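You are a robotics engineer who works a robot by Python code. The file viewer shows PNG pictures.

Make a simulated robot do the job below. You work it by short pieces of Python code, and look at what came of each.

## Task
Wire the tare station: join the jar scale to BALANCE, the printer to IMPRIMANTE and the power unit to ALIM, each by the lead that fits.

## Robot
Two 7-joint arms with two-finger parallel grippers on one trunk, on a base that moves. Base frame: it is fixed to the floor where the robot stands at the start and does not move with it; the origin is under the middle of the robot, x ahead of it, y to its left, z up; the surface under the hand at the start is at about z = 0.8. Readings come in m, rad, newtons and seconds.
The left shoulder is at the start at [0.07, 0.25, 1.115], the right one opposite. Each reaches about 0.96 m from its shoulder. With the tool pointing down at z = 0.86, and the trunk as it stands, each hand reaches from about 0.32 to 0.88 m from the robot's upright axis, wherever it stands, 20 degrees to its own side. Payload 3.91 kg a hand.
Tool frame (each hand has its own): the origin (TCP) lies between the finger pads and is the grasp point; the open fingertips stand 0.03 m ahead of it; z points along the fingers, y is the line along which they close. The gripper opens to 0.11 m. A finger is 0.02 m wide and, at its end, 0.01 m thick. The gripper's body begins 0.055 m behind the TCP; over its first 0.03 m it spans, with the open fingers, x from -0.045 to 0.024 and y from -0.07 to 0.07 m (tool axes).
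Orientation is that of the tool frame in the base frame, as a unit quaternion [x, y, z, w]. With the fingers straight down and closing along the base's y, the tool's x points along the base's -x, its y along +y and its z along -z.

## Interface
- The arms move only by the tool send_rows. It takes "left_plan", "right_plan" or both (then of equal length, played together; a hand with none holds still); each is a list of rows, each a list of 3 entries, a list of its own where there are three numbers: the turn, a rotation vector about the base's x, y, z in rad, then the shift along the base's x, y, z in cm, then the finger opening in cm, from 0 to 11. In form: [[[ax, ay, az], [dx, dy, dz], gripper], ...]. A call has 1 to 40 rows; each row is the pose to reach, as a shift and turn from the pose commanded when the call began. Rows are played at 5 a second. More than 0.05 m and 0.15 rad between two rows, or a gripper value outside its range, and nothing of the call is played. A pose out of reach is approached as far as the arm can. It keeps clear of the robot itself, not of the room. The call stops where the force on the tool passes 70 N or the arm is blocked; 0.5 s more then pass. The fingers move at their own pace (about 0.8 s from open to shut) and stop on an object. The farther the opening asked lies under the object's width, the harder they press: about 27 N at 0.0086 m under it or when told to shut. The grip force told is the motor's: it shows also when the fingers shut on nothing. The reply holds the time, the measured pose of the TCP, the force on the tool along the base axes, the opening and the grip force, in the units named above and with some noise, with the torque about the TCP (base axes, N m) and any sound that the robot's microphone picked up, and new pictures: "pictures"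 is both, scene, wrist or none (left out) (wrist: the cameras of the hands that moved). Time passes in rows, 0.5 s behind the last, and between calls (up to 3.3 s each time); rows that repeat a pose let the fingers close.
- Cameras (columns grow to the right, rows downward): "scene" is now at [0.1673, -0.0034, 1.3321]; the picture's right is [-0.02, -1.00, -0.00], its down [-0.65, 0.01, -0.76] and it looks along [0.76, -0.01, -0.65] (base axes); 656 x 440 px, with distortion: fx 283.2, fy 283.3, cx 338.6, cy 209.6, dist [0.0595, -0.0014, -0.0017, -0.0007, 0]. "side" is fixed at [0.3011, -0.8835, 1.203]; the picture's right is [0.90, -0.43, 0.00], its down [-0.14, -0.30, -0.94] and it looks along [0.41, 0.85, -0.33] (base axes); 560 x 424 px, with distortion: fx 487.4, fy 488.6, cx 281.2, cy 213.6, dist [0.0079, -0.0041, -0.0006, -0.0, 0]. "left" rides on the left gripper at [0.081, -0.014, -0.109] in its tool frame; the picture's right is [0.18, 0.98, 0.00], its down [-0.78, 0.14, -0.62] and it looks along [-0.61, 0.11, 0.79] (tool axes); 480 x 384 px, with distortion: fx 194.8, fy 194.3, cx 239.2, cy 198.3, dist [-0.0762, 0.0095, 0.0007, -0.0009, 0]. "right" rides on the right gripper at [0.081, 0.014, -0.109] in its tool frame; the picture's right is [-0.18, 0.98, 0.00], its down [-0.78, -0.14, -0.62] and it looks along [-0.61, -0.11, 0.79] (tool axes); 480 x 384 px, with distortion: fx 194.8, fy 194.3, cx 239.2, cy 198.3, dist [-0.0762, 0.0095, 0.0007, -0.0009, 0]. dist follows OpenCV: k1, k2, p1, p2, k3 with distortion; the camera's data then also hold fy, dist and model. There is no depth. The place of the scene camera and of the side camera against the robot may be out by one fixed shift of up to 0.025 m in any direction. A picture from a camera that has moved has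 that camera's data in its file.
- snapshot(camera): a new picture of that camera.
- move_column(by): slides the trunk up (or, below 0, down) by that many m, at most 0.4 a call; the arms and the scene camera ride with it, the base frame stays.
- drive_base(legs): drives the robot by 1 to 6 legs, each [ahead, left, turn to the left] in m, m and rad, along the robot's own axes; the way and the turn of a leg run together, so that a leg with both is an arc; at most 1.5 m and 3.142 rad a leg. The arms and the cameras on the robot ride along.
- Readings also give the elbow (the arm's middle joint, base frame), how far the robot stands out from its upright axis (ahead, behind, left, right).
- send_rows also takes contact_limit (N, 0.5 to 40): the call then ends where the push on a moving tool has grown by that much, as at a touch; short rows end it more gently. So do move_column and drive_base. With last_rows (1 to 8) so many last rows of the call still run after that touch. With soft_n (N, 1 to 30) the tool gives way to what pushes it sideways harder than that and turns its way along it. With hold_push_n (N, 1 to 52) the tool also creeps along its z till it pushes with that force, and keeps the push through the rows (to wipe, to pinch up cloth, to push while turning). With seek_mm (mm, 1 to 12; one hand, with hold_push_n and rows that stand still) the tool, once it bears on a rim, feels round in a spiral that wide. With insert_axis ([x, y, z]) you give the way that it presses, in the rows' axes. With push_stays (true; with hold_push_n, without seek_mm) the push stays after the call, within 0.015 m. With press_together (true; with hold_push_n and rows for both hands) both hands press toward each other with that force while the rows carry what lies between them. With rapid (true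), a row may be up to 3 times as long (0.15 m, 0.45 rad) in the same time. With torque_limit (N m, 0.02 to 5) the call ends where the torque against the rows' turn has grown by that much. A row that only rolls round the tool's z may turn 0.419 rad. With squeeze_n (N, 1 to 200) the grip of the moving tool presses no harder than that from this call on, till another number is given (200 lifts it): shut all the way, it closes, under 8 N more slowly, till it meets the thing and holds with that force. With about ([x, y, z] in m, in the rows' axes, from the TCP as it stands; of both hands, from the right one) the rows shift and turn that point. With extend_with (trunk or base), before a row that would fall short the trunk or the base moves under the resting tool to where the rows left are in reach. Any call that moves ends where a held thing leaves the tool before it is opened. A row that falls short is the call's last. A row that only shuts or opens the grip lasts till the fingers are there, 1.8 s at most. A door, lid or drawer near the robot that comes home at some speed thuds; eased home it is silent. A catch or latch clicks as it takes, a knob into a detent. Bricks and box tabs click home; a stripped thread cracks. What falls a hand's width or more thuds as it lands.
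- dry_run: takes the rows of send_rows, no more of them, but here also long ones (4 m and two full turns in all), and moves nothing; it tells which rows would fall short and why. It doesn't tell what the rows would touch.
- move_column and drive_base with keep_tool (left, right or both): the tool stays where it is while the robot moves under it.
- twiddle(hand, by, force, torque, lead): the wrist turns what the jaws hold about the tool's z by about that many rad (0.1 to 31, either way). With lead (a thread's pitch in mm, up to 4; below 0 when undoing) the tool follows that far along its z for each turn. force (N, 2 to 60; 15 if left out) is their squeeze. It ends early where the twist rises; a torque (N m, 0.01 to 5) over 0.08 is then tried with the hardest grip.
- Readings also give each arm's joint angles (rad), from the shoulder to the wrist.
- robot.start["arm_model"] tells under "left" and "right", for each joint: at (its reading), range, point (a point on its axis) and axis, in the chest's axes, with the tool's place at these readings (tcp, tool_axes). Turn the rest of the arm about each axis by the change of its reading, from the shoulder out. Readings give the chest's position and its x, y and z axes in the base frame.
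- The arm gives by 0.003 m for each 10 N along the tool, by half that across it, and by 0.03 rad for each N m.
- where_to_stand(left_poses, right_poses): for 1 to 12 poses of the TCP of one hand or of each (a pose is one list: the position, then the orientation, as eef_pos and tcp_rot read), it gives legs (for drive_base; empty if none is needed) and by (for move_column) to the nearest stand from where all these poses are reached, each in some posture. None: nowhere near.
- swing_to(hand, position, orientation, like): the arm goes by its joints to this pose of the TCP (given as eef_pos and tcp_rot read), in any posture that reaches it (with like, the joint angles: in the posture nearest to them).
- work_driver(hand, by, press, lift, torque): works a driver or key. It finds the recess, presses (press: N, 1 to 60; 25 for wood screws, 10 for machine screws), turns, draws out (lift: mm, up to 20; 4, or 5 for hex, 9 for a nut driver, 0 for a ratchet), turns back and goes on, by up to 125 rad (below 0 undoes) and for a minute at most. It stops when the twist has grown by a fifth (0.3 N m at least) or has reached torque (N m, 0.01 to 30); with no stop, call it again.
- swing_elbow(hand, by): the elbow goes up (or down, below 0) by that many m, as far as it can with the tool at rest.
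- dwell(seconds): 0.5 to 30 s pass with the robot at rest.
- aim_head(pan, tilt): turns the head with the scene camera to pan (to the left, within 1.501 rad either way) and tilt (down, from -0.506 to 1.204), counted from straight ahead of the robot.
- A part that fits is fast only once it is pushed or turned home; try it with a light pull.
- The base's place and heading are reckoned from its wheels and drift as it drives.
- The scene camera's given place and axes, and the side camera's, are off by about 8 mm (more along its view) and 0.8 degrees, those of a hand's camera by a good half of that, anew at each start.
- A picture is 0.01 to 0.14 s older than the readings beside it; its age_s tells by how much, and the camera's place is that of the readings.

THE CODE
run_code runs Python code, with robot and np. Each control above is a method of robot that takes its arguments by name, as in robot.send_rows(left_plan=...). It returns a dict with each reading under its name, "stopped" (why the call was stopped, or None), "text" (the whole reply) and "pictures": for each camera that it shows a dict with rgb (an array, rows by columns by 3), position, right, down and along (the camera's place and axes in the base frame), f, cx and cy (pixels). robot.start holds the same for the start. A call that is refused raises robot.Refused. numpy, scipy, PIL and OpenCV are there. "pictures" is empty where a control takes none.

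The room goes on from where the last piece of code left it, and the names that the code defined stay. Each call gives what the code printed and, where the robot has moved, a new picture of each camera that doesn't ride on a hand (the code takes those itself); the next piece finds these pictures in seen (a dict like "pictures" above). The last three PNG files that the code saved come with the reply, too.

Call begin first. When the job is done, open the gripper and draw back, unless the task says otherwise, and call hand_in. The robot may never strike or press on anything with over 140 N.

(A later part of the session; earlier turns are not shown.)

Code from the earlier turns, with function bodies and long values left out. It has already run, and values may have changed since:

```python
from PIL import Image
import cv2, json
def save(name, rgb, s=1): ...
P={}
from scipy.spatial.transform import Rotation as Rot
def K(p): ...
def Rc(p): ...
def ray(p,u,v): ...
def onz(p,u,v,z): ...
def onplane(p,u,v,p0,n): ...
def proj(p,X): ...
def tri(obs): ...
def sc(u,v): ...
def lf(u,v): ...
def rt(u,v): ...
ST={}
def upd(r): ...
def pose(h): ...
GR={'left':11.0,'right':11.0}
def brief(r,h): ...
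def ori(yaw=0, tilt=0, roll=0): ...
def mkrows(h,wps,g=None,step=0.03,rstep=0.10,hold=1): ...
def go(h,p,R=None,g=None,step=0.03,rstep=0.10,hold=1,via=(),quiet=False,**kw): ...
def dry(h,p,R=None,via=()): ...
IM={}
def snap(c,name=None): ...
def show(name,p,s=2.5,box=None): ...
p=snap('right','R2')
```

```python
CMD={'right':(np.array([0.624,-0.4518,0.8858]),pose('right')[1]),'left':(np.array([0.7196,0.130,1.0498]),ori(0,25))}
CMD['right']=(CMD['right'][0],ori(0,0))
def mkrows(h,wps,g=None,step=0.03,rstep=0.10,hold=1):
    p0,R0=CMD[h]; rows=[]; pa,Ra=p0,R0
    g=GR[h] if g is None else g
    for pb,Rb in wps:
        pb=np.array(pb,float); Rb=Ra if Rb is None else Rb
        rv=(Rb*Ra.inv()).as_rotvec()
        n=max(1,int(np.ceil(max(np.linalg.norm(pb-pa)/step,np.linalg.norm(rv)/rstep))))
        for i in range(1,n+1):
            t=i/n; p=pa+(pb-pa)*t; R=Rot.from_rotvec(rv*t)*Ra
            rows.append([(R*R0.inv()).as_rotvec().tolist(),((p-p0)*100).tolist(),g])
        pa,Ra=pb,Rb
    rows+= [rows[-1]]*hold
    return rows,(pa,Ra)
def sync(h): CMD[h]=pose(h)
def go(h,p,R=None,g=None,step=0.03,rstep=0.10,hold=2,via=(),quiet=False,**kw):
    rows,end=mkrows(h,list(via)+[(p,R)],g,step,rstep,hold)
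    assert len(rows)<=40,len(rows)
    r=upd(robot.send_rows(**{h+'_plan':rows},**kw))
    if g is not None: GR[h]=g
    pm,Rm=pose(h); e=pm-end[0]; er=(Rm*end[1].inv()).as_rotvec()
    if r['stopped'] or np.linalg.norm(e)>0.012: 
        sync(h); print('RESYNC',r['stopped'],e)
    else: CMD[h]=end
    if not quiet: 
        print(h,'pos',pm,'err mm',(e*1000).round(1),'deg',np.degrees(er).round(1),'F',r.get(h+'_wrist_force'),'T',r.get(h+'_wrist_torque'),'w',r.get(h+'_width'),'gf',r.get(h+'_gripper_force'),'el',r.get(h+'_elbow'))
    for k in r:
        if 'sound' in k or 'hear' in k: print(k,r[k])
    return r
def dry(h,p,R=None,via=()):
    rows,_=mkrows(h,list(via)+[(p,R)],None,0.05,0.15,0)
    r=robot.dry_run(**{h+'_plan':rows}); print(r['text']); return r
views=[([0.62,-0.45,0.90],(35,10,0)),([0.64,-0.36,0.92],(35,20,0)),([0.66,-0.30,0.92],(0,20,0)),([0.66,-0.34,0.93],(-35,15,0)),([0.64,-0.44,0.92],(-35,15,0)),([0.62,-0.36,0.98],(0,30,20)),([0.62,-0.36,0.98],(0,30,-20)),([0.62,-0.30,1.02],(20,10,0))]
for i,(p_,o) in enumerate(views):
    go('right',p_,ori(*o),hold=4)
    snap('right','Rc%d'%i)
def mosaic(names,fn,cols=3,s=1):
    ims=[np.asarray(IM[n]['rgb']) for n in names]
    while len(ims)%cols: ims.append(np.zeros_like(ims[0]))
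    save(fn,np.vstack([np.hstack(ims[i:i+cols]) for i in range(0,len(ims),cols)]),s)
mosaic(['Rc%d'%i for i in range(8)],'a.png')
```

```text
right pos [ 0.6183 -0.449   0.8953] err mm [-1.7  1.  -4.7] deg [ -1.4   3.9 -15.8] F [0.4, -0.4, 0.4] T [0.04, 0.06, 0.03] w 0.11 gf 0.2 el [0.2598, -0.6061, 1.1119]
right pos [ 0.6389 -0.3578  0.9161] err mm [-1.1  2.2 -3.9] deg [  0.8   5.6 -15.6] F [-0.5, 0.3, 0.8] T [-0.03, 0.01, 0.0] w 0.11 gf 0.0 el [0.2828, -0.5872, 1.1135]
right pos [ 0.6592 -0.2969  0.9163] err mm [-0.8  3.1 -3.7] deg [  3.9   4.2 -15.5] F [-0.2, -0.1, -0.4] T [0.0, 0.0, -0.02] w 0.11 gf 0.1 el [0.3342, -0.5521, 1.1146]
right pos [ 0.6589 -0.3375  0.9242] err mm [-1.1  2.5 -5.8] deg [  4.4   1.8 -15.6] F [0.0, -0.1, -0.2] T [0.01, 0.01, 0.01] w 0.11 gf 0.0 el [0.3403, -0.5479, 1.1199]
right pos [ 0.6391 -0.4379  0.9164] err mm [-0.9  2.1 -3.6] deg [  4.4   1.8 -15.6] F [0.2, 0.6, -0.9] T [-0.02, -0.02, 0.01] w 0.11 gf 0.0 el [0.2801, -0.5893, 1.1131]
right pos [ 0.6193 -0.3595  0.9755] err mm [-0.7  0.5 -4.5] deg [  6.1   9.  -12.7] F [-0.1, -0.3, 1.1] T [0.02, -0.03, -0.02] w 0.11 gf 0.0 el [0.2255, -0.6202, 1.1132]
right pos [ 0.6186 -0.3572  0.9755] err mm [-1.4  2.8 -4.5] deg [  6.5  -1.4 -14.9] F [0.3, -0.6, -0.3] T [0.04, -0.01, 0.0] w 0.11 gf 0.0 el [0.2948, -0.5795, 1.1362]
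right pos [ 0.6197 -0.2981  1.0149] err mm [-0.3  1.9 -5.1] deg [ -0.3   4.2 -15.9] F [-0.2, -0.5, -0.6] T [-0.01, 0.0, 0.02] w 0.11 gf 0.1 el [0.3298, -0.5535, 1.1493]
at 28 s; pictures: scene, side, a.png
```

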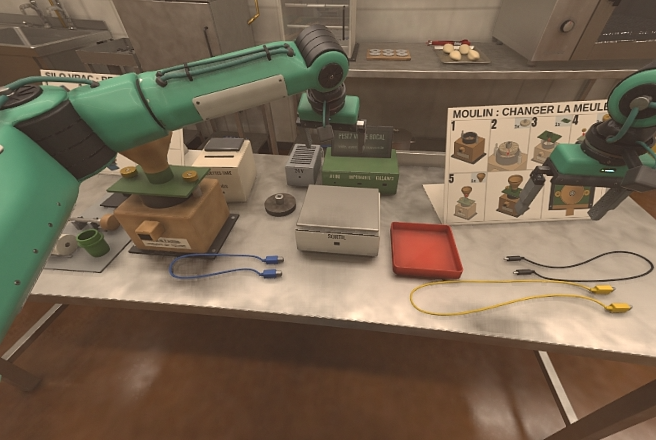

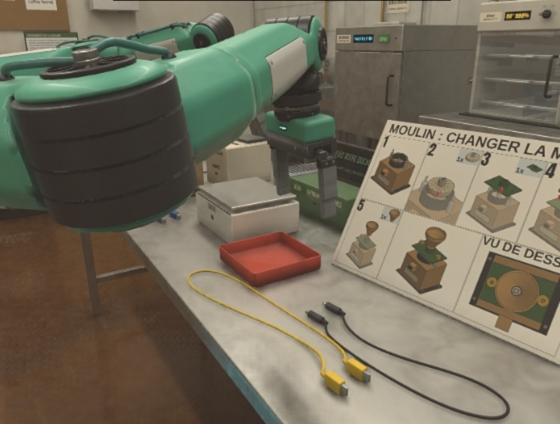

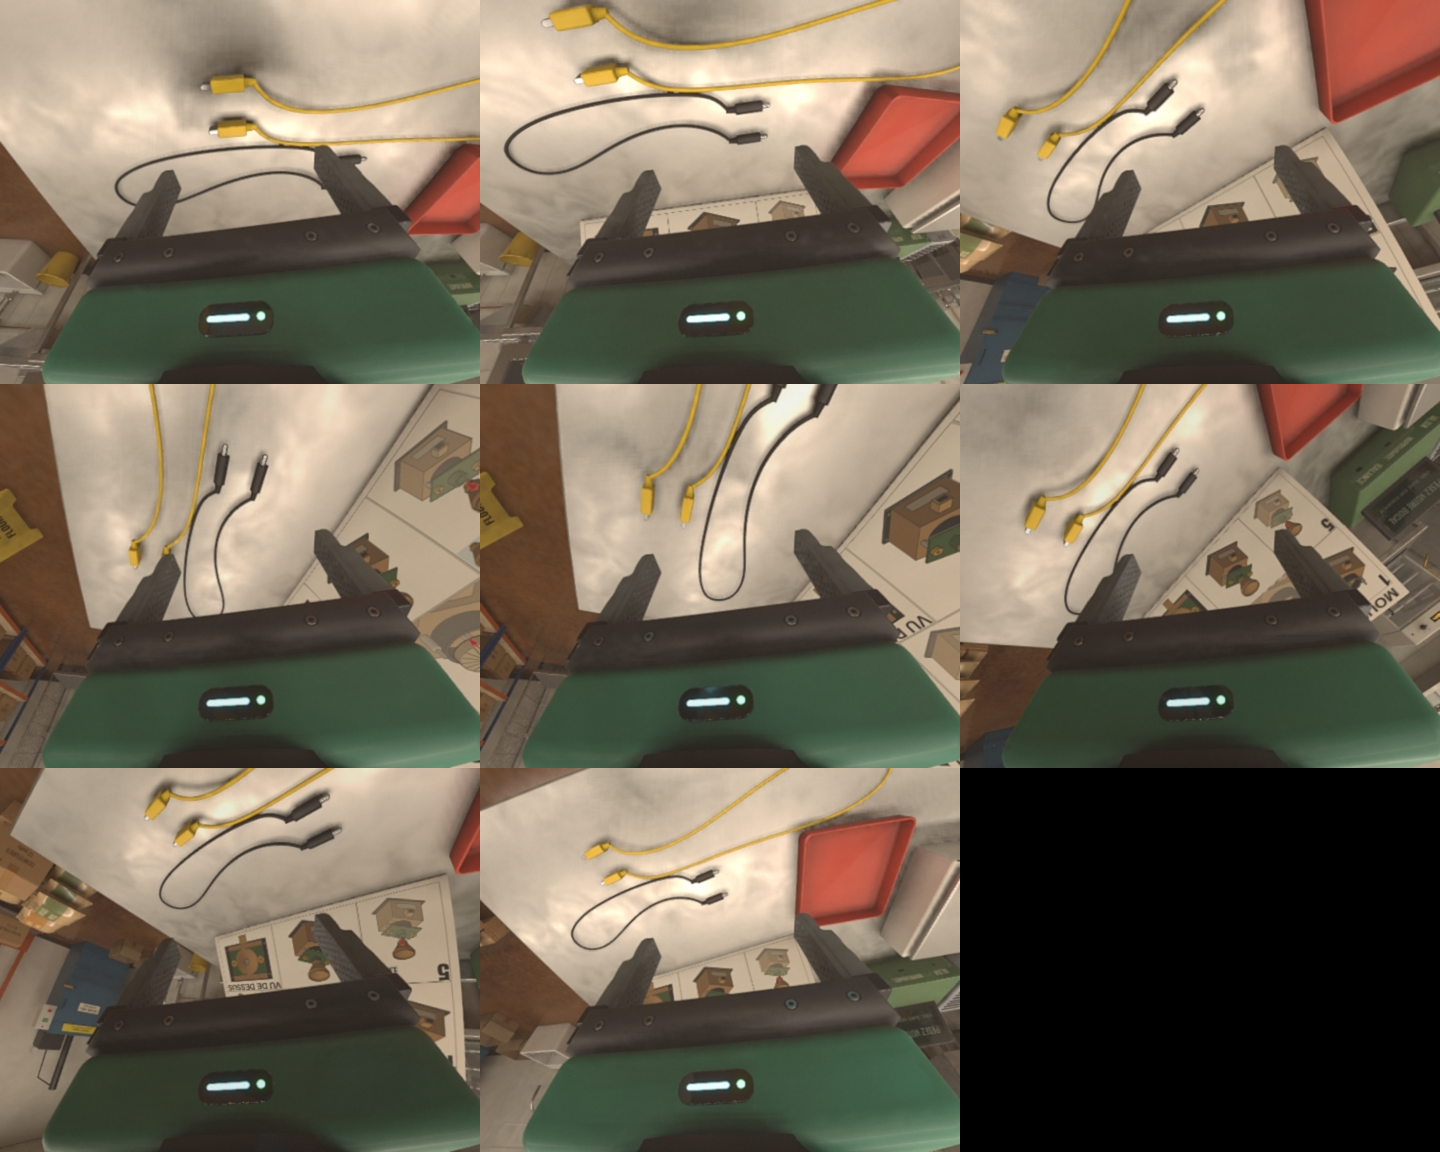

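```python
print(ST['right_joint angles'])
sync('right')
def extra(r):
    for l in r['text'].split('\n'):
        if not any(l.startswith(k) for k in ('time_s','left_','right_','trunk travel','robot x','stands out','chest ','head pan')): print('  >>',l)
def go(h,p,R=None,g=None,step=0.03,rstep=0.10,hold=2,via=(),quiet=False,**kw):
    rows,end=mkrows(h,list(via)+[(p,R)],g,step,rstep,hold)
    assert len(rows)<=40,len(rows)
    r=upd(robot.send_rows(**{h+'_plan':rows},**kw))
    if g is not None: GR[h]=g
    pm,Rm=pose(h); e=pm-end[0]; er=(Rm*end[1].inv()).as_rotvec()
    if r['stopped'] or np.linalg.norm(e)>0.008 or np.linalg.norm(er)>0.04: 
        sync(h); print('RESYNC',r['stopped'],e,er)
    else: CMD[h]=end
    if not quiet: 
        print(h,'pos',pm,'err mm',(e*1000).round(1),'deg',np.degrees(er).round(1),'F',r.get(h+'_wrist_force'),'T',r.get(h+'_wrist_torque'),'w',r.get(h+'_width'),'gf',r.get(h+'_gripper_force'),'el',r.get(h+'_elbow'),'q',np.round(r.get(h+'_joint angles'),2))
    extra(r)
    return r
r=go('right',[0.60,-0.33,1.02],ori(0,10),hold=4)
from scipy import ndimage as ndi
def blobs(p,kind,rad=2):
    im=np.asarray(p['rgb']).astype(float); r,g,b=im[...,0],im[...,1],im[...,2]
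    if kind=='y': m=((r+g)/2-b>75)&(g>0.68*r)
    if kind=='k': m=(im.max(2)<115)&(r-b<35)
    if kind=='b': m=(b-r>20)
    k=cv2.getStructuringElement(cv2.MORPH_ELLIPSE,(2*rad+1,2*rad+1))
    m=cv2.morphologyEx(m.astype(np.uint8),cv2.MORPH_OPEN,k)
    lab,n=ndi.label(m); out=[]
    for i in range(1,n+1):
        ys,xs=np.nonzero(lab==i); out.append((xs.mean(),ys.mean(),len(xs)))
    return out
names=['R0','R1','R2']+['Rc%d'%i for i in range(8)]
for n in names:
    print(n,[tuple(np.round(b,1)) for b in blobs(IM[n],'y',3) if b[2]<1500],[tuple(np.round(b,1)) for b in blobs(IM[n],'k',3) if b[2]<600 and b[1]<200])
```

```text
[1.67, 0.909, -1.485, 1.717, -1.552, 1.639, -2.402]
right pos [ 0.5998 -0.3302  1.0197] err mm [-0.2 -0.2 -0.3] deg [-0.1 -0.1  0.1] F [0.3, -0.4, -0.1] T [0.03, -0.03, 0.05] w 0.11 gf 0.0 el [0.2942, -0.5819, 1.147] q [ 1.67  1.02 -1.48  1.82 -1.6   1.61 -2.35]
  >> right joints allow a turn about the tool's z of: [5.236, -0.524]
R0 [(np.float64(205.0), np.float64(155.0), np.float64(33.0))] [(np.float64(168.8), np.float64(115.4), np.float64(125.0)), (np.float64(44.3), np.float64(163.5), np.float64(428.0)), (np.float64(407.8), np.float64(160.8), np.float64(151.0)), (np.float64(397.0), np.float64(187.5), np.float64(40.0)), (np.float64(31.9), np.float64(194.9), np.float64(132.0))]
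R1 [(np.float64(388.0), np.float64(1.0), np.float64(20.0)), (np.float64(163.4), np.float64(96.2), np.float64(345.0)), (np.float64(183.2), np.float64(130.3), np.float64(298.0))] [(np.float64(299.2), np.float64(124.1), np.float64(232.0)), (np.float64(14.4), np.float64(165.6), np.float64(302.0))]
R2 [(np.float64(218.8), np.float64(96.2), np.float64(534.0)), (np.float64(236.8), np.float64(138.9), np.float64(389.0))] [(np.float64(239.4), np.float64(96.4), np.float64(56.0)), (np.float64(371.0), np.float64(133.5), np.float64(462.0)), (np.float64(5.8), np.float64(156.6), np.float64(108.0)), (np.float64(475.0), np.float64(169.0), np.float64(91.0)), (np.float64(18.5), np.float64(169.5), np.float64(42.0)), (np.float64(1.2), np.float64(197.5), np.float64(24.0))]
Rc0 [(np.float64(230.7), np.float64(84.3), np.float64(587.0)), (np.float64(234.1), np.float64(129.6), np.float64(417.0))] [(np.float64(205.0), np.float64(80.5), np.float64(40.0)), (np.float64(453.0), np.float64(149.0), np.float64(33.0))]
Rc1 [(np.float64(401.8), np.float64(1.8), np.float64(58.0)), (np.float64(96.2), np.float64(17.1), np.float64(978.0)), (np.float64(122.8), np.float64(75.4), np.float64(652.0))] [(np.float64(98.5), np.float64(1.6), np.float64(69.0)), (np.float64(113.0), np.float64(1.0), np.float64(20.0)), (np.float64(393.0), np.float64(89.0), np.float64(33.0)), (np.float64(265.2), np.float64(107.0), np.float64(353.0)), (np.float64(266.3), np.float64(137.8), np.float64(243.0))]
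Rc2 [(np.float64(262.0), np.float64(1.0), np.float64(20.0)), (np.float64(47.2), np.float64(122.9), np.float64(401.0)), (np.float64(88.5), np.float64(146.1), np.float64(287.0))] [(np.float64(197.7), np.float64(98.3), np.float64(374.0)), (np.float64(225.5), np.float64(123.7), np.float64(274.0))]
Rc3 [(np.float64(133.7), np.float64(171.4), np.float64(171.0)), (np.float64(6.1), np.float64(167.7), np.float64(145.0))] [(np.float64(220.5), np.float64(86.1), np.float64(364.0)), (np.float64(447.4), np.float64(82.4), np.float64(248.0)), (np.float64(257.7), np.float64(94.8), np.float64(305.0)), (np.float64(457.4), np.float64(93.8), np.float64(275.0))]
Rc4 [(np.float64(166.6), np.float64(113.1), np.float64(357.0)), (np.float64(206.7), np.float64(122.6), np.float64(302.0)), (np.float64(6.8), np.float64(154.3), np.float64(170.0))] [(np.float64(295.0), np.float64(7.1), np.float64(182.0)), (np.float64(341.7), np.float64(13.7), np.float64(478.0)), (np.float64(467.6), np.float64(90.3), np.float64(45.0)), (np.float64(461.4), np.float64(112.8), np.float64(99.0)), (np.float64(407.0), np.float64(130.5), np.float64(68.0)), (np.float64(406.0), np.float64(142.5), np.float64(40.0)), (np.float64(449.7), np.float64(173.9), np.float64(57.0))]
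Rc5 [(np.float64(75.6), np.float64(130.1), np.float64(366.0)), (np.float64(113.3), np.float64(147.1), np.float64(244.0))] [(np.float64(451.6), np.float64(17.9), np.float64(296.0)), (np.float64(394.6), np.float64(26.8), np.float64(167.0)), (np.float64(205.5), np.float64(80.7), np.float64(248.0)), (np.float64(349.6), np.float64(91.2), np.float64(53.0)), (np.float64(226.3), np.float64(98.9), np.float64(195.0)), (np.float64(321.2), np.float64(131.8), np.float64(100.0)), (np.float64(271.0), np.float64(168.0), np.float64(33.0)), (np.float64(277.3), np.float64(188.6), np.float64(249.0))]
Rc6 [(np.float64(328.0), np.float64(1.0), np.float64(20.0)), (np.float64(157.5), np.float64(36.8), np.float64(330.0)), (np.float64(185.6), np.float64(67.0), np.float64(242.0)), (np.float64(34.4), np.float64(151.1), np.float64(86.0))] [(np.float64(477.3), np.float64(17.7), np.float64(37.0)), (np.float64(304.0), np.float64(40.0), np.float64(525.0)), (np.float64(317.4), np.float64(70.7), np.float64(400.0)), (np.float64(68.3), np.float64(112.9), np.float64(198.0)), (np.float64(62.2), np.float64(127.9), np.float64(144.0)), (np.float64(8.7), np.float64(140.7), np.float64(209.0)), (np.float64(405.2), np.float64(156.2), np.float64(51.0)), (np.float64(400.4), np.float64(164.9), np.float64(94.0)), (np.float64(260.9), np.float64(181.6), np.float64(135.0)), (np.float64(230.9), np.float64(187.1), np.float64(81.0)), (np.float64(264.3), np.float64(199.4), np.float64(121.0))]
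Rc7 [(np.float64(116.0), np.float64(82.5), np.float64(203.0)), (np.float64(133.3), np.float64(109.5), np.float64(160.0))] [(np.float64(373.8), np.float64(49.6), np.float64(168.0)), (np.float64(421.3), np.float64(114.7), np.float64(546.0)), (np.float64(224.1), np.float64(108.1), np.float64(109.0)), (np.float64(234.0), np.float64(130.4), np.float64(86.0)), (np.float64(3.7), np.float64(146.2), np.float64(100.0)), (np.float64(404.0), np.float64(150.0), np.float64(33.0))]
at 29 s; pictures: scene, side
```

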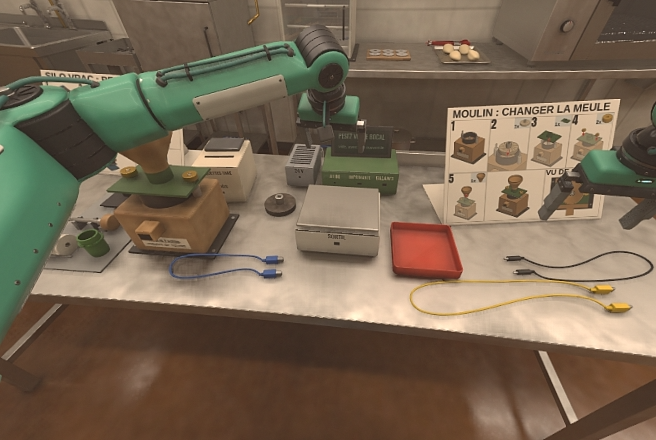

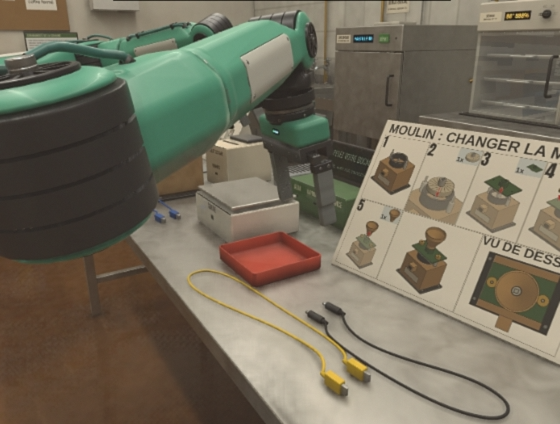

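```python
from scipy.optimize import least_squares
NOM={}
for h,ns in (('right',['R1','R2']+['Rc%d'%i for i in range(8)]),('left',['L0','L1'])):
    ts=[];Rs=[]
    for n in ns:
        p=IM[n]; pt,Rt=p['tcp']
        ts.append(Rt.inv().apply(np.array(p['position'])-pt)); Rs.append(Rt.inv()*Rot.from_matrix(Rc(p)))
    NOM[h]=(np.mean(ts,0),Rot.concatenate(Rs).mean()); print(h,NOM[h][0],np.std(ts,0))
HE={'left':np.zeros(6),'right':np.zeros(6)}
def cal(p,d=None):
    h=p.get('cam')
    if h not in HE: return p
    d=HE[h] if d is None else d
    Rcam=Rot.from_matrix(Rc(p)); Rt=Rcam*NOM[h][1].inv()
    q=dict(p); q['position']=np.array(p['position'])+Rt.apply(d[:3])
    M=(Rt*Rot.from_rotvec(d[3:])*NOM[h][1]).as_matrix()
    q['right'],q['down'],q['along']=M[:,0],M[:,1],M[:,2]; q['cam']='cal_'+h
    return q
def BA(h,obs,extra_res=None,sig=0.6):
    keys=list(obs); X0=np.array([tri([(cal(IM[n]),u,v) for n,(u,v) in obs[k].items()])[0] for k in keys])
    ns=sorted({n for k in keys for n in obs[k]})
    def f(x):
        d=x[:6]; X=x[6:].reshape(-1,3); C={n:cal(IM[n],d) for n in ns}; res=[]
        for k,Xk in zip(keys,X):
            for n,uv in obs[k].items(): res+=list((proj(C[n],Xk)-uv)/sig)
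        res+=list(d[:3]/0.004)+list(d[3:]/0.007)
        if extra_res: res+=list(extra_res(d))
        return np.array(res)
    x0=np.r_[HE[h],X0.ravel()]; print('rms before',np.sqrt(np.mean(f(x0)[:-6]**2))*sig)
    s=least_squares(f,x0,loss='soft_l1',x_scale=0.001)
    print('rms after',np.sqrt(np.mean(s.fun[:-6]**2))*sig,'d mm',s.x[:3]*1000,'deg',np.degrees(s.x[3:6]))
    cov=np.linalg.inv(s.jac.T@s.jac); sd=np.sqrt(np.diag(cov)); print('sd mm',sd[:3]*1000,'deg',np.degrees(sd[3:6]))
    X=dict(zip(keys,s.x[6:].reshape(-1,3)))
    for k in keys: print(k,X[k],{n:tuple(np.round(proj(cal(IM[n],s.x[:6]),X[k])-uv,1).tolist()) for n,uv in obs[k].items()})
    return s.x[:6],X
obsR={'y1':{'R1':(163.4,96.2),'R2':(218.8,96.2),'Rc0':(230.7,84.3),'Rc1':(96.2,17.1),'Rc2':(47.2,122.9),'Rc3':(133.7,171.4),'Rc4':(166.6,113.1),'Rc5':(75.6,130.1),'Rc6':(157.5,36.8),'Rc7':(116,82.5)},
'y2':{'R1':(183.2,130.3),'R2':(236.8,138.9),'Rc0':(234.1,129.6),'Rc1':(122.8,75.4),'Rc2':(88.5,146.1),'Rc4':(206.7,122.6),'Rc5':(113.3,147.1),'Rc6':(185.6,67.0),'Rc7':(133.3,109.5)},
'k1':{'R1':(299.2,124.1),'R2':(373,133.),'Rc1':(266.5,107),'Rc2':(198.3,97.6),'Rc3':(220.5,86.1),'Rc5':(205.5,80.7),'Rc6':(305.5,39.3),'Rc7':(224.1,108.1)},
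'k2':{'Rc1':(266.3,137.8),'Rc2':(225.5,123.7),'Rc3':(257.7,94.8),'Rc5':(226.3,98.9),'Rc6':(318.2,70.3),'Rc7':(234,130.4)}}
d,X=BA('right',obsR)
```

```text
right [ 0.0805  0.0136 -0.1098] [0.0007 0.0008 0.0009]
left [ 0.0798 -0.0156 -0.1092] [0.0005 0.0005 0.0009]
rms before 1.4108408664394967
rms after 0.6003401739783234 d mm [-4.1112 -4.3989  1.7174] deg [-0.0653 -0.0479 -0.2795]
sd mm [0.9587 0.9851 0.7453] deg [0.2154 0.1847 0.1336]
y1 [ 0.574  -0.4646  0.8122] {'R1': (-0.2, 0.8), 'R2': (0.2, -0.5), 'Rc0': (0.6, -0.1), 'Rc1': (-0.8, 0.2), 'Rc2': (0.3, 0.2), 'Rc3': (-0.4, -1.1), 'Rc4': (0.9, 0.6), 'Rc5': (-0.5, -0.3), 'Rc6': (-0.4, -0.0), 'Rc7': (0.8, -0.1)}
y2 [ 0.6136 -0.4562  0.8124] {'R1': (-0.5, 0.8), 'R2': (0.4, -0.7), 'Rc0': (0.3, -0.3), 'Rc1': (-1.7, 0.4), 'Rc2': (-0.1, 0.3), 'Rc4': (0.7, 0.7), 'Rc5': (0.1, -1.2), 'Rc6': (-0.1, -0.7), 'Rc7': (0.9, -0.1)}
k1 [ 0.6323 -0.3206  0.8048] {'R1': (-0.5, 0.8), 'R2': (0.2, -0.2), 'Rc1': (-0.2, 0.1), 'Rc2': (1.1, -0.7), 'Rc3': (-1.1, -0.1), 'Rc5': (0.1, -0.2), 'Rc6': (-0.7, 0.5), 'Rc7': (0.5, 0.0)}
k2 [ 0.6703 -0.3104  0.8052] {'Rc1': (-0.4, 0.2), 'Rc2': (1.2, -0.9), 'Rc3': (-1.3, 0.3), 'Rc5': (0.1, 0.1), 'Rc6': (0.1, 0.0), 'Rc7': (0.1, 0.1)}
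at 29 s; pictures: none, as the robot has not moved
```

```python
HE['right']=d.copy()
from PIL import ImageDraw
def toolpose(p):
    h=p['cam']; Rt=Rot.from_matrix(Rc(p))*NOM[h][1].inv()
    t={'left':np.array([0.081,-0.014,-0.109]),'right':np.array([0.081,0.014,-0.109])}[h]
    return np.array(p['position'])-Rt.apply(t),Rt
def view(fn,p,box=None,s=4,pts=(),lines=(),grid=0,gamma=1.0,ret=False):
    im=np.asarray(p['rgb']); H,W=im.shape[:2]
    if box is None: box=(0,0,W,H)
    x0,y0,x1,y1=[int(round(b)) for b in box]; x0=max(x0,0);y0=max(y0,0);x1=min(x1,W);y1=min(y1,H)
    c=im[y0:y1,x0:x1].astype(np.float32)
    if gamma!=1: c=255*(c/255)**gamma
    c=cv2.resize(c,None,fx=s,fy=s,interpolation=cv2.INTER_CUBIC)
    I=Image.fromarray(np.clip(c,0,255).astype(np.uint8)); D=ImageDraw.Draw(I)
    T=lambda uv:((uv[0]-x0+0.5)*s-0.5,(uv[1]-y0+0.5)*s-0.5)
    if grid:
        for x in range((x0//grid+1)*grid,x1,grid):
            a=T((x,0))[0]; D.line([(a,0),(a,8)],fill=(0,255,255)); D.text((a+2,8),str(x),fill=(0,255,255))
            for y in range((y0//grid+1)*grid,y1,grid):
                b=T((0,y))[1]; D.ellipse([a-1,b-1,a+1,b+1],fill=(0,255,255))
        for y in range((y0//grid+1)*grid,y1,grid):
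            a=T((0,y))[1]; D.line([(0,a),(8,a)],fill=(0,255,255)); D.text((10,a-5),str(y),fill=(0,255,255))
    C=cal(p)
    for X in pts:
        a,b=T(proj(C,X)); D.line([(a-4,b),(a+4,b)],fill=(255,0,0)); D.line([(a,b-4),(a,b+4)],fill=(255,0,0))
    for Ls in lines:
        D.line([T(proj(C,X)) for X in Ls],fill=(255,0,255))
    if ret: return I
    I.save(fn)
def tile(fn,ims,cols=2):
    w=max(i.width for i in ims);h=max(i.height for i in ims); rows=(len(ims)+cols-1)//cols
    M=Image.new('RGB',(w*cols,h*rows))
    for k,i in enumerate(ims): M.paste(i,((k%cols)*w,(k//cols)*h))
    M.save(fn)
def fingerlines(p,w):
    pt,Rt=toolpose(p); out=[]
    for sg in(1,-1):
        c=[(-0.01,sg*w/2,0.03),(0.01,sg*w/2,0.03),(0.01,sg*(w/2+0.01),0.03),(-0.01,sg*(w/2+0.01),0.03),(-0.01,sg*w/2,0.03)]
        out.append([pt+Rt.apply(x) for x in c])
        out.append([pt+Rt.apply(x) for x in [(0.01,sg*w/2,0.03),(0.01,sg*w/2,-0.02)]])
        out.append([pt+Rt.apply(x) for x in [(-0.01,sg*w/2,0.03),(-0.01,sg*w/2,-0.02)]])
    return out
p=IM['R1']; view('a.png',p,(120,120,400,250),5,lines=fingerlines(p,0.11),grid=20)
p=IM['R2']; view('b.png',p,(180,70,280,170),10,grid=10)
p=IM['L0']; view('c.png',p,(80,120,400,280),4,lines=fingerlines(p,0.11),grid=20)
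```

```text
at 29 s; pictures: a.png, b.png, c.png
```

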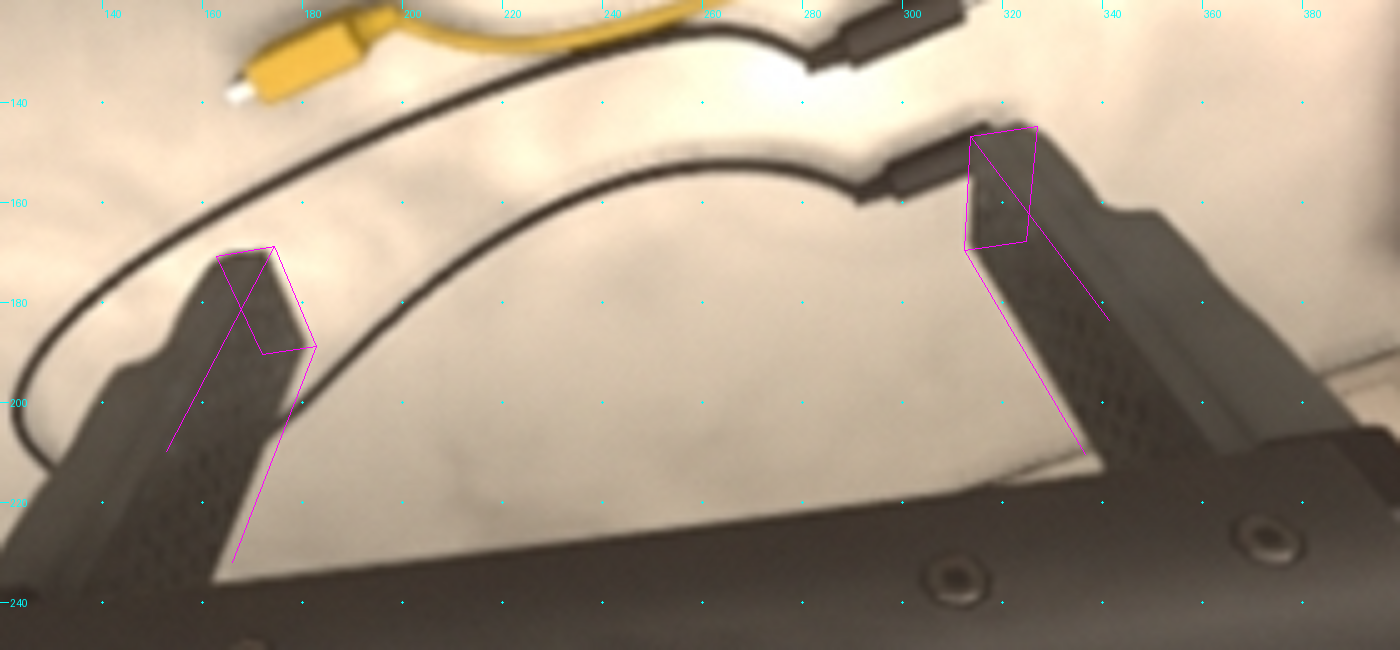

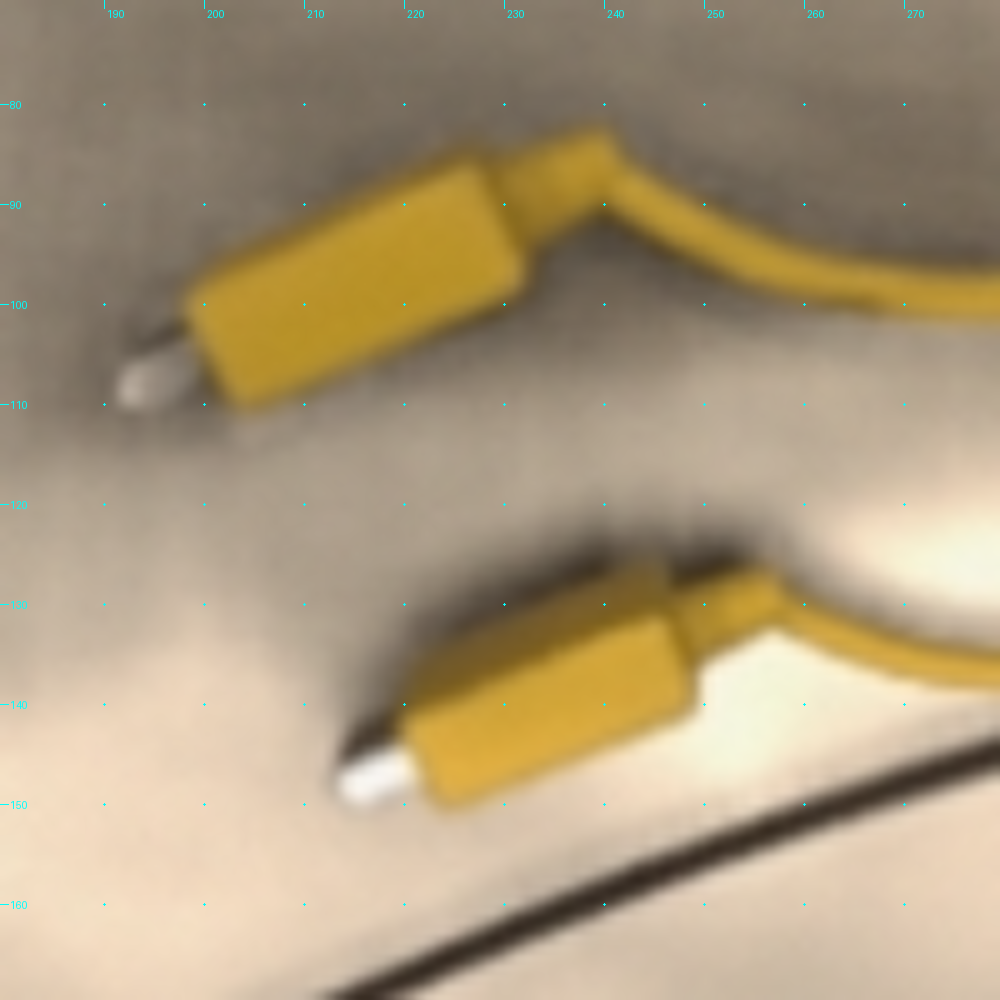

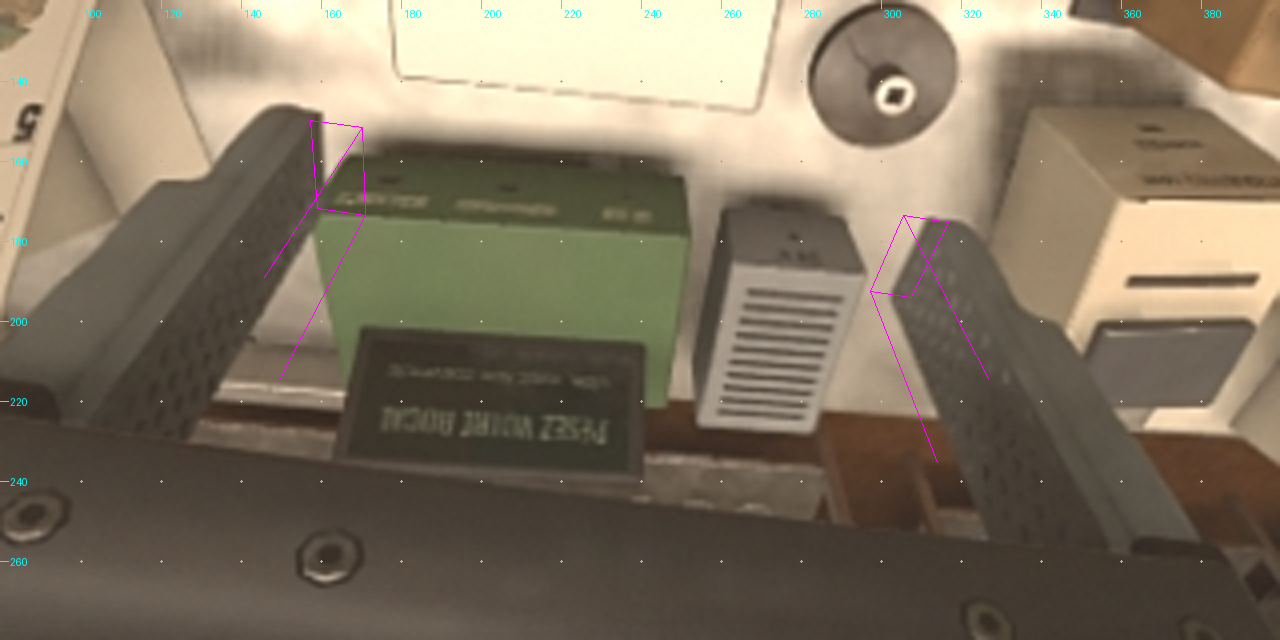

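```python
r=upd(robot.move_column(by=0.12)); extra(r); sync('left'); sync('right')
print(r['text'])
```

```text
time_s: 30.8
left_eef_pos: [0.7191, 0.132, 1.1696]
left_tcp_rot: [0.004, 0.976, -0.002, 0.217]
left_wrist_force: [0.4, 0.5, -0.4]
left_wrist_torque: [0.01, -0.01, 0.0]
left_width: 0.11
left_gripper_force: 0.1
left_joint angles: [1.676, 0.529, -1.464, 1.534, 1.285, -1.492, 0.997]
left_elbow: [0.4236, 0.4301, 1.2852]
right_eef_pos: [0.6007, -0.3319, 1.138]
right_tcp_rot: [-0.001, 0.996, -0.001, 0.088]
right_wrist_force: [-0.2, 0.9, 0.7]
right_wrist_torque: [-0.01, -0.03, 0.02]
right_width: 0.11
right_gripper_force: 0.1
right_joint angles: [1.674, 1.021, -1.484, 1.819, -1.606, 1.602, -2.347]
right_elbow: [0.2958, -0.5802, 1.2694]
trunk travel left (down, up): [-0.679, 0.261]
robot x, y, heading: [0.001, -0.0006, -0.005]
stands out: [0.741, 0.29, 0.509, 0.657]
chest position: [0.0056, -0.0018, 1.2455]
chest axes: [[1.0, 0.0, -0.0046], [0.0, 1.0, 0.0007], [0.0046, -0.0007, 1.0]]
head pan, tilt: [0.202, 0.702]
at 31 s; pictures: scene, side
```

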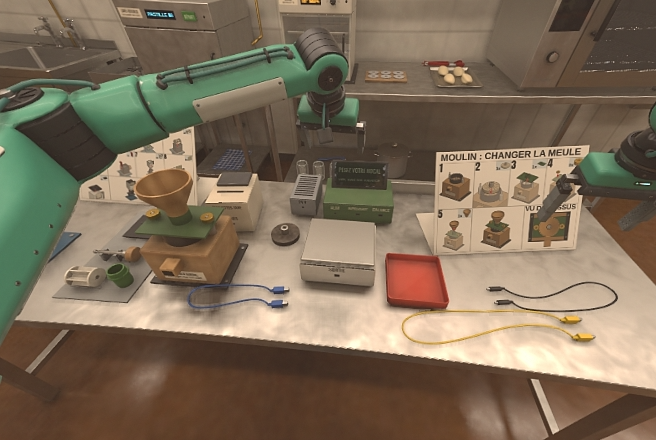

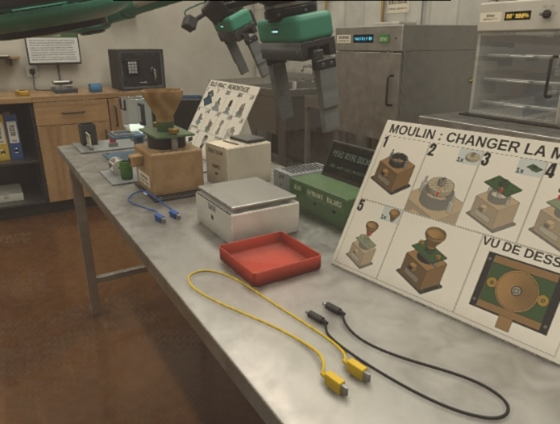

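```python
go('right',[0.50,-0.33,1.10],ori(0,0))
go('left',[0.60,0.13,1.13],ori(0,10))
r=upd(robot.drive_base(legs=[[0.10,0.0,0.0]])); print(r['text']); sync('left'); sync('right')
```

```text
right pos [ 0.4987 -0.3311  1.1028] err mm [-1.3 -1.1  2.8] deg [ 0.  -0.1  0.1] F [0.6, 0.5, -0.2] T [0.0, -0.01, 0.01] w 0.11 gf 0.0 el [0.2539, -0.6068, 1.2528] q [ 1.62  1.15 -1.48  2.05 -1.5   1.68 -2.24]
  >> right joints allow a turn about the tool's z of: [5.236, -0.698]
left pos [0.5986 0.13   1.1318] err mm [-1.4  0.   1.8] deg [-0.1 -0.1  0.7] F [-0.3, 0.3, 0.3] T [-0.01, -0.01, 0.02] w 0.11 gf 0.0 el [0.41, 0.4657, 1.2638] q [ 1.62  0.61 -1.44  1.81  1.48 -1.65  1.19]
  >> left joints allow a turn about the tool's z of: [4.189, -1.745]
time_s: 35.6
left_eef_pos: [0.6994, 0.1315, 1.1309]
left_tcp_rot: [-0.006, 0.996, 0.0, 0.088]
left_wrist_force: [0.1, -0.6, -0.4]
left_wrist_torque: [0.02, 0.0, 0.01]
left_width: 0.11
left_gripper_force: 0.0
left_joint angles: [1.618, 0.614, -1.44, 1.806, 1.477, -1.651, 1.19]
left_elbow: [0.5092, 0.4657, 1.2649]
right_eef_pos: [0.6025, -0.3292, 1.104]
right_tcp_rot: [-0.002, 1.0, 0.0, 0.001]
right_wrist_force: [-0.6, 0.3, -0.7]
right_wrist_torque: [0.0, -0.03, 0.0]
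right_width: 0.11
right_gripper_force: 0.0
right_joint angles: [1.613, 1.15, -1.484, 2.049, -1.499, 1.672, -2.239]
right_elbow: [0.3544, -0.6038, 1.2544]
trunk travel left (down, up): [-0.682, 0.258]
robot x, y, heading: [0.1017, 0.0024, 0.001]
stands out: [0.631, 0.29, 0.536, 0.682]
chest position: [0.1069, -0.0003, 1.2477]
chest axes: [[1.0, 0.0027, -0.0036], [-0.0027, 1.0, 0.0007], [0.0036, -0.0007, 1.0]]
head pan, tilt: [0.202, 0.702]
at 36 s; pictures: scene, side
```

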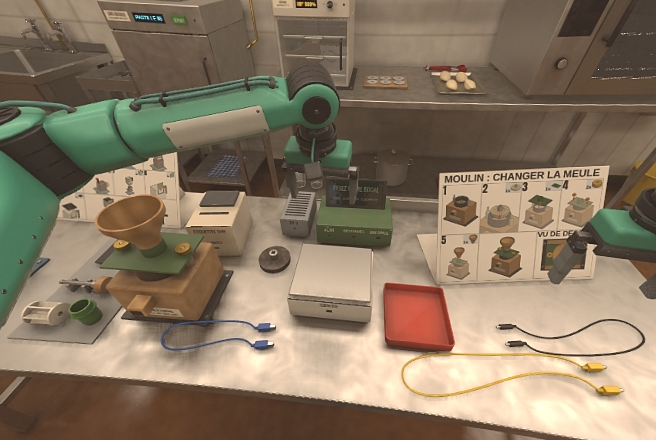

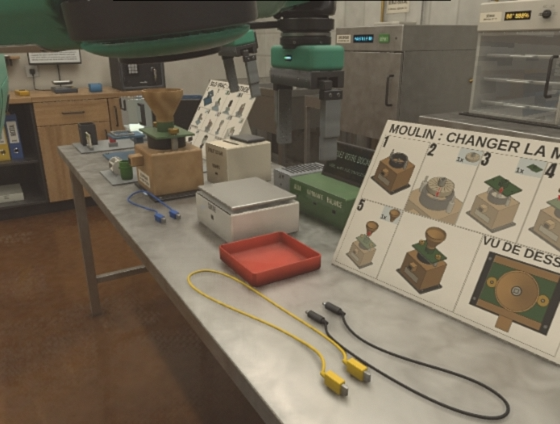

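```python
SC1=snap('scene','S1')
views=[([0.72,0.15,1.05],(0,10,0)),([0.76,0.22,1.03],(35,20,0)),([0.77,0.10,1.02],(-35,20,0)),([0.76,0.15,0.99],(0,35,0)),([0.60,0.15,0.98],(0,35,0)),([0.62,0.12,1.0],(30,15,-15)),([0.74,0.30,1.10],(60,15,0)),([0.80,0.42,1.16],(10,-5,0))]
for i,(p_,o) in enumerate(views):
    go('left',p_,ori(*o),hold=4)
    snap('left','Lc%d'%i)
mosaic(['Lc%d'%i for i in range(8)],'a.png')
```

```text
left pos [0.719  0.1482 1.0492] err mm [-1.  -1.8 -0.8] deg [0.1 0.  0.2] F [-0.5, -0.1, -0.9] T [0.01, 0.02, 0.0] w 0.11 gf 0.1 el [0.5029, 0.4721, 1.2241] q [ 1.49  0.64 -1.49  1.77  1.35 -1.54  1.13]
  >> left joints allow a turn about the tool's z of: [4.014, -1.92]
left pos [0.7615 0.2207 1.0305] err mm [1.5 0.7 0.5] deg [-0.3  0.4  0.1] F [0.2, 0.2, -0.8] T [0.0, 0.02, -0.03] w 0.11 gf 0.0 el [0.4921, 0.4854, 1.2187] q [ 1.48  0.68 -1.54  1.7   1.15 -1.57  1.64]
  >> left joints allow a turn about the tool's z of: [4.712, -1.396]
left pos [0.7706 0.1    1.0217] err mm [0.6 0.  1.7] deg [-0.  -0.   0.3] F [0.3, 0.5, 0.6] T [-0.01, -0.01, 0.02] w 0.11 gf 0.0 el [0.5158, 0.4524, 1.2128] q [ 1.46  0.58 -1.54  1.64  1.31 -1.24  0.49]
  >> left joints allow a turn about the tool's z of: [3.491, -2.618]
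left pos [0.7586 0.1508 0.991 ] err mm [-1.4  0.8  1. ] deg [0.3 0.1 0.3] F [-0.4, -0.4, 0.5] T [0.0, 0.01, -0.02] w 0.11 gf 0.0 el [0.4918, 0.4871, 1.1818] q [ 1.38  0.67 -1.58  1.86  0.8  -1.29  1.3 ]
  >> left joints allow a turn about the tool's z of: [4.887, -2.967]
left pos [0.6005 0.1516 0.9809] err mm [0.5 1.6 0.9] deg [0.3 0.1 0.3] F [0.5, -0.1, -0.6] T [0.0, -0.02, 0.01] w 0.11 gf 0.1 el [0.4575, 0.5202, 1.1631] q [ 1.3   0.78 -1.63  2.31  0.65 -1.52  1.58]
  >> left joints allow a turn about the tool's z of: [5.236, -2.793]
left pos [0.6197 0.1209 1.0002] err mm [-0.3  0.9  0.2] deg [ 0.3  0.  -0. ] F [-0.3, 0.0, -0.3] T [0.02, 0.0, 0.01] w 0.11 gf 0.1 el [0.4721, 0.4992, 1.1467] q [ 1.26  0.72 -1.4   2.16  1.01 -1.52  1.96]
  >> left joints allow a turn about the tool's z of: [5.411, -1.396]
left pos [0.7392 0.3005 1.1003] err mm [-0.8  0.5  0.3] deg [-0.2  0.2  0.2] F [-0.8, 0.3, 0.5] T [0.03, 0.01, -0.02] w 0.11 gf 0.1 el [0.4617, 0.5259, 1.219] q [ 1.46  0.8  -1.31  1.69  1.26 -1.84  1.86]
  >> left joints allow a turn about the tool's z of: [4.887, -1.222]
left pos [0.8001 0.4208 1.16  ] err mm [0.1 0.8 0. ] deg [ 0.2  0.2 -0.1] F [-0.8, -0.1, -0.2] T [-0.01, 0.02, 0.01] w 0.11 gf 0.0 el [0.4667, 0.5208, 1.2621] q [ 1.62  0.78 -1.34  1.12  1.52 -1.91  0.52]
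  >> left joints allow a turn about the tool's z of: [3.491, -2.443]
at 56 s; pictures: scene, side, a.png
```

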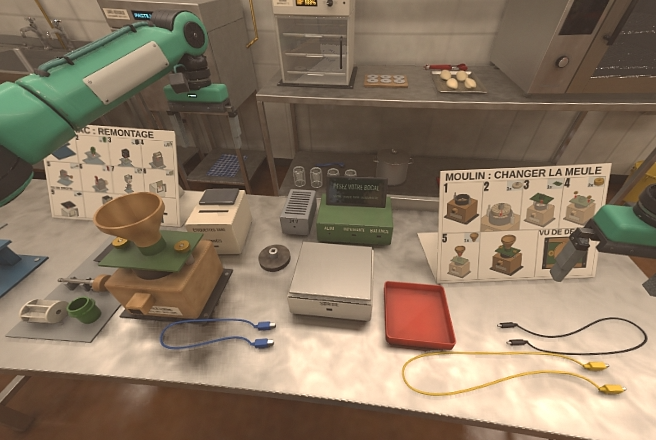

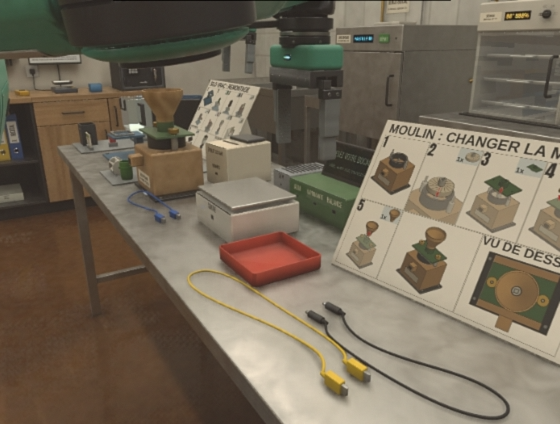

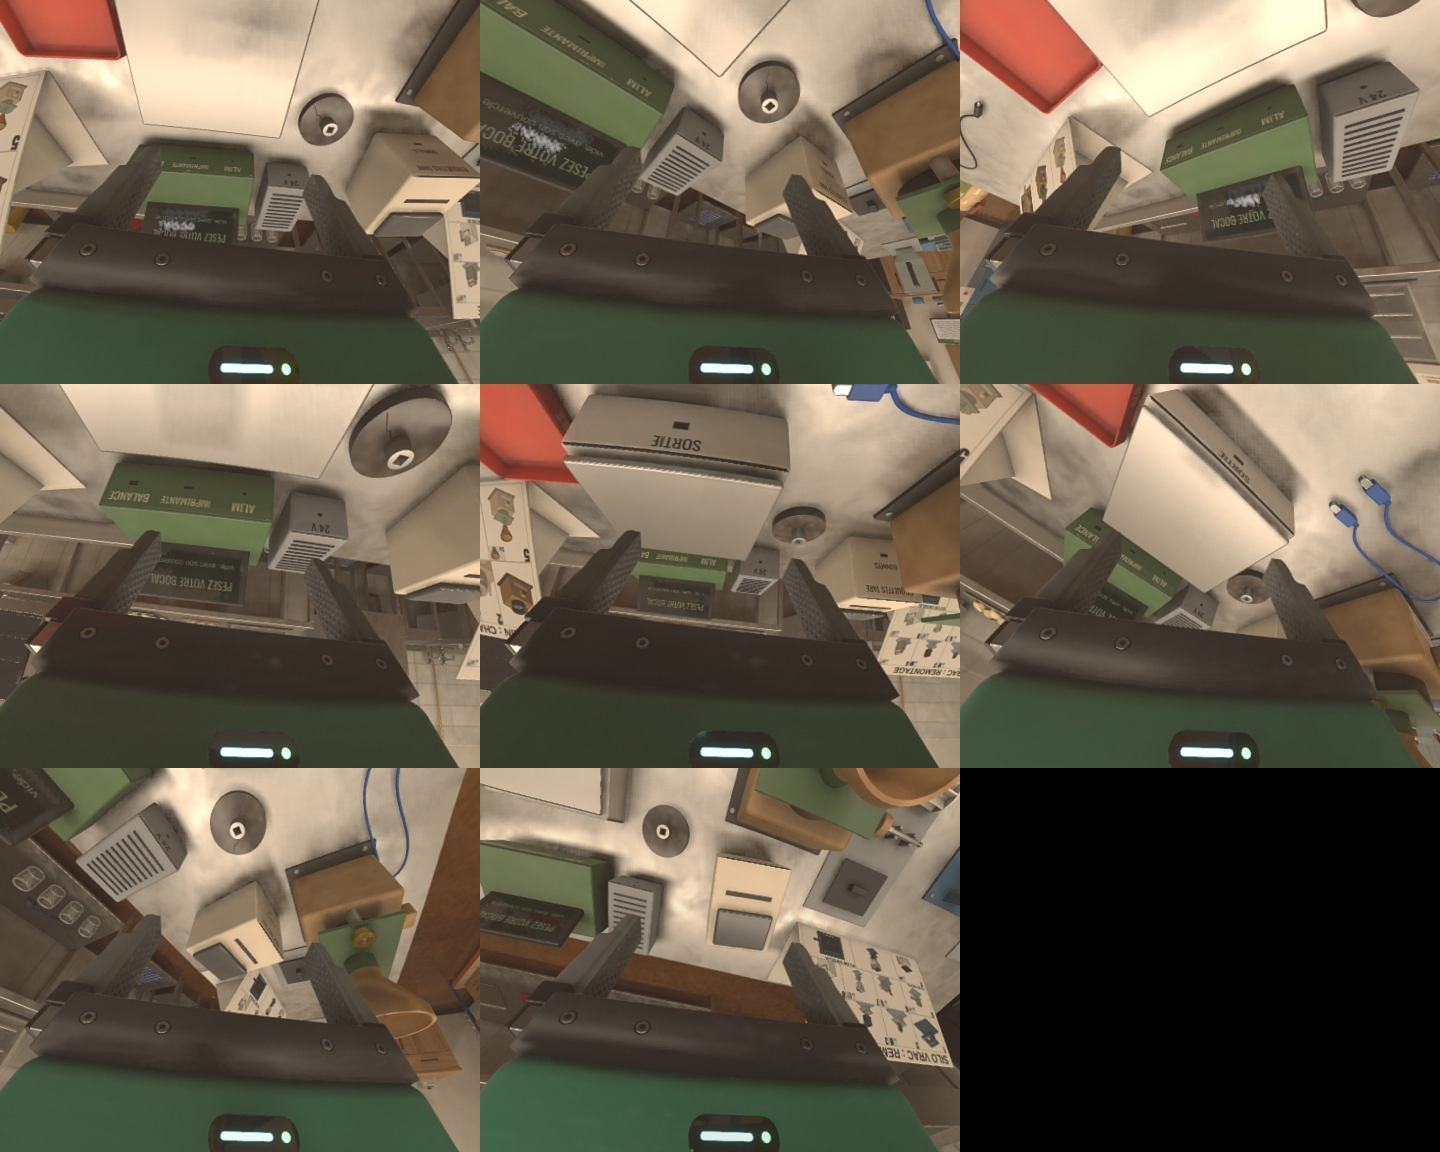

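```python
tile('a.png',[view(None,IM[n],(0,0,480,220),3,grid=20,ret=True,gamma=0.8) for n in ['Lc0','Lc1']],1)
tile('b.png',[view(None,IM[n],(0,0,480,220),3,grid=20,ret=True,gamma=0.8) for n in ['Lc2','Lc3']],1)
tile('c.png',[view(None,IM[n],(0,0,480,220),3,grid=20,ret=True,gamma=0.8) for n in ['Lc4','Lc5']],1)
```

```text
at 56 s; pictures: a.png, b.png, c.png
```

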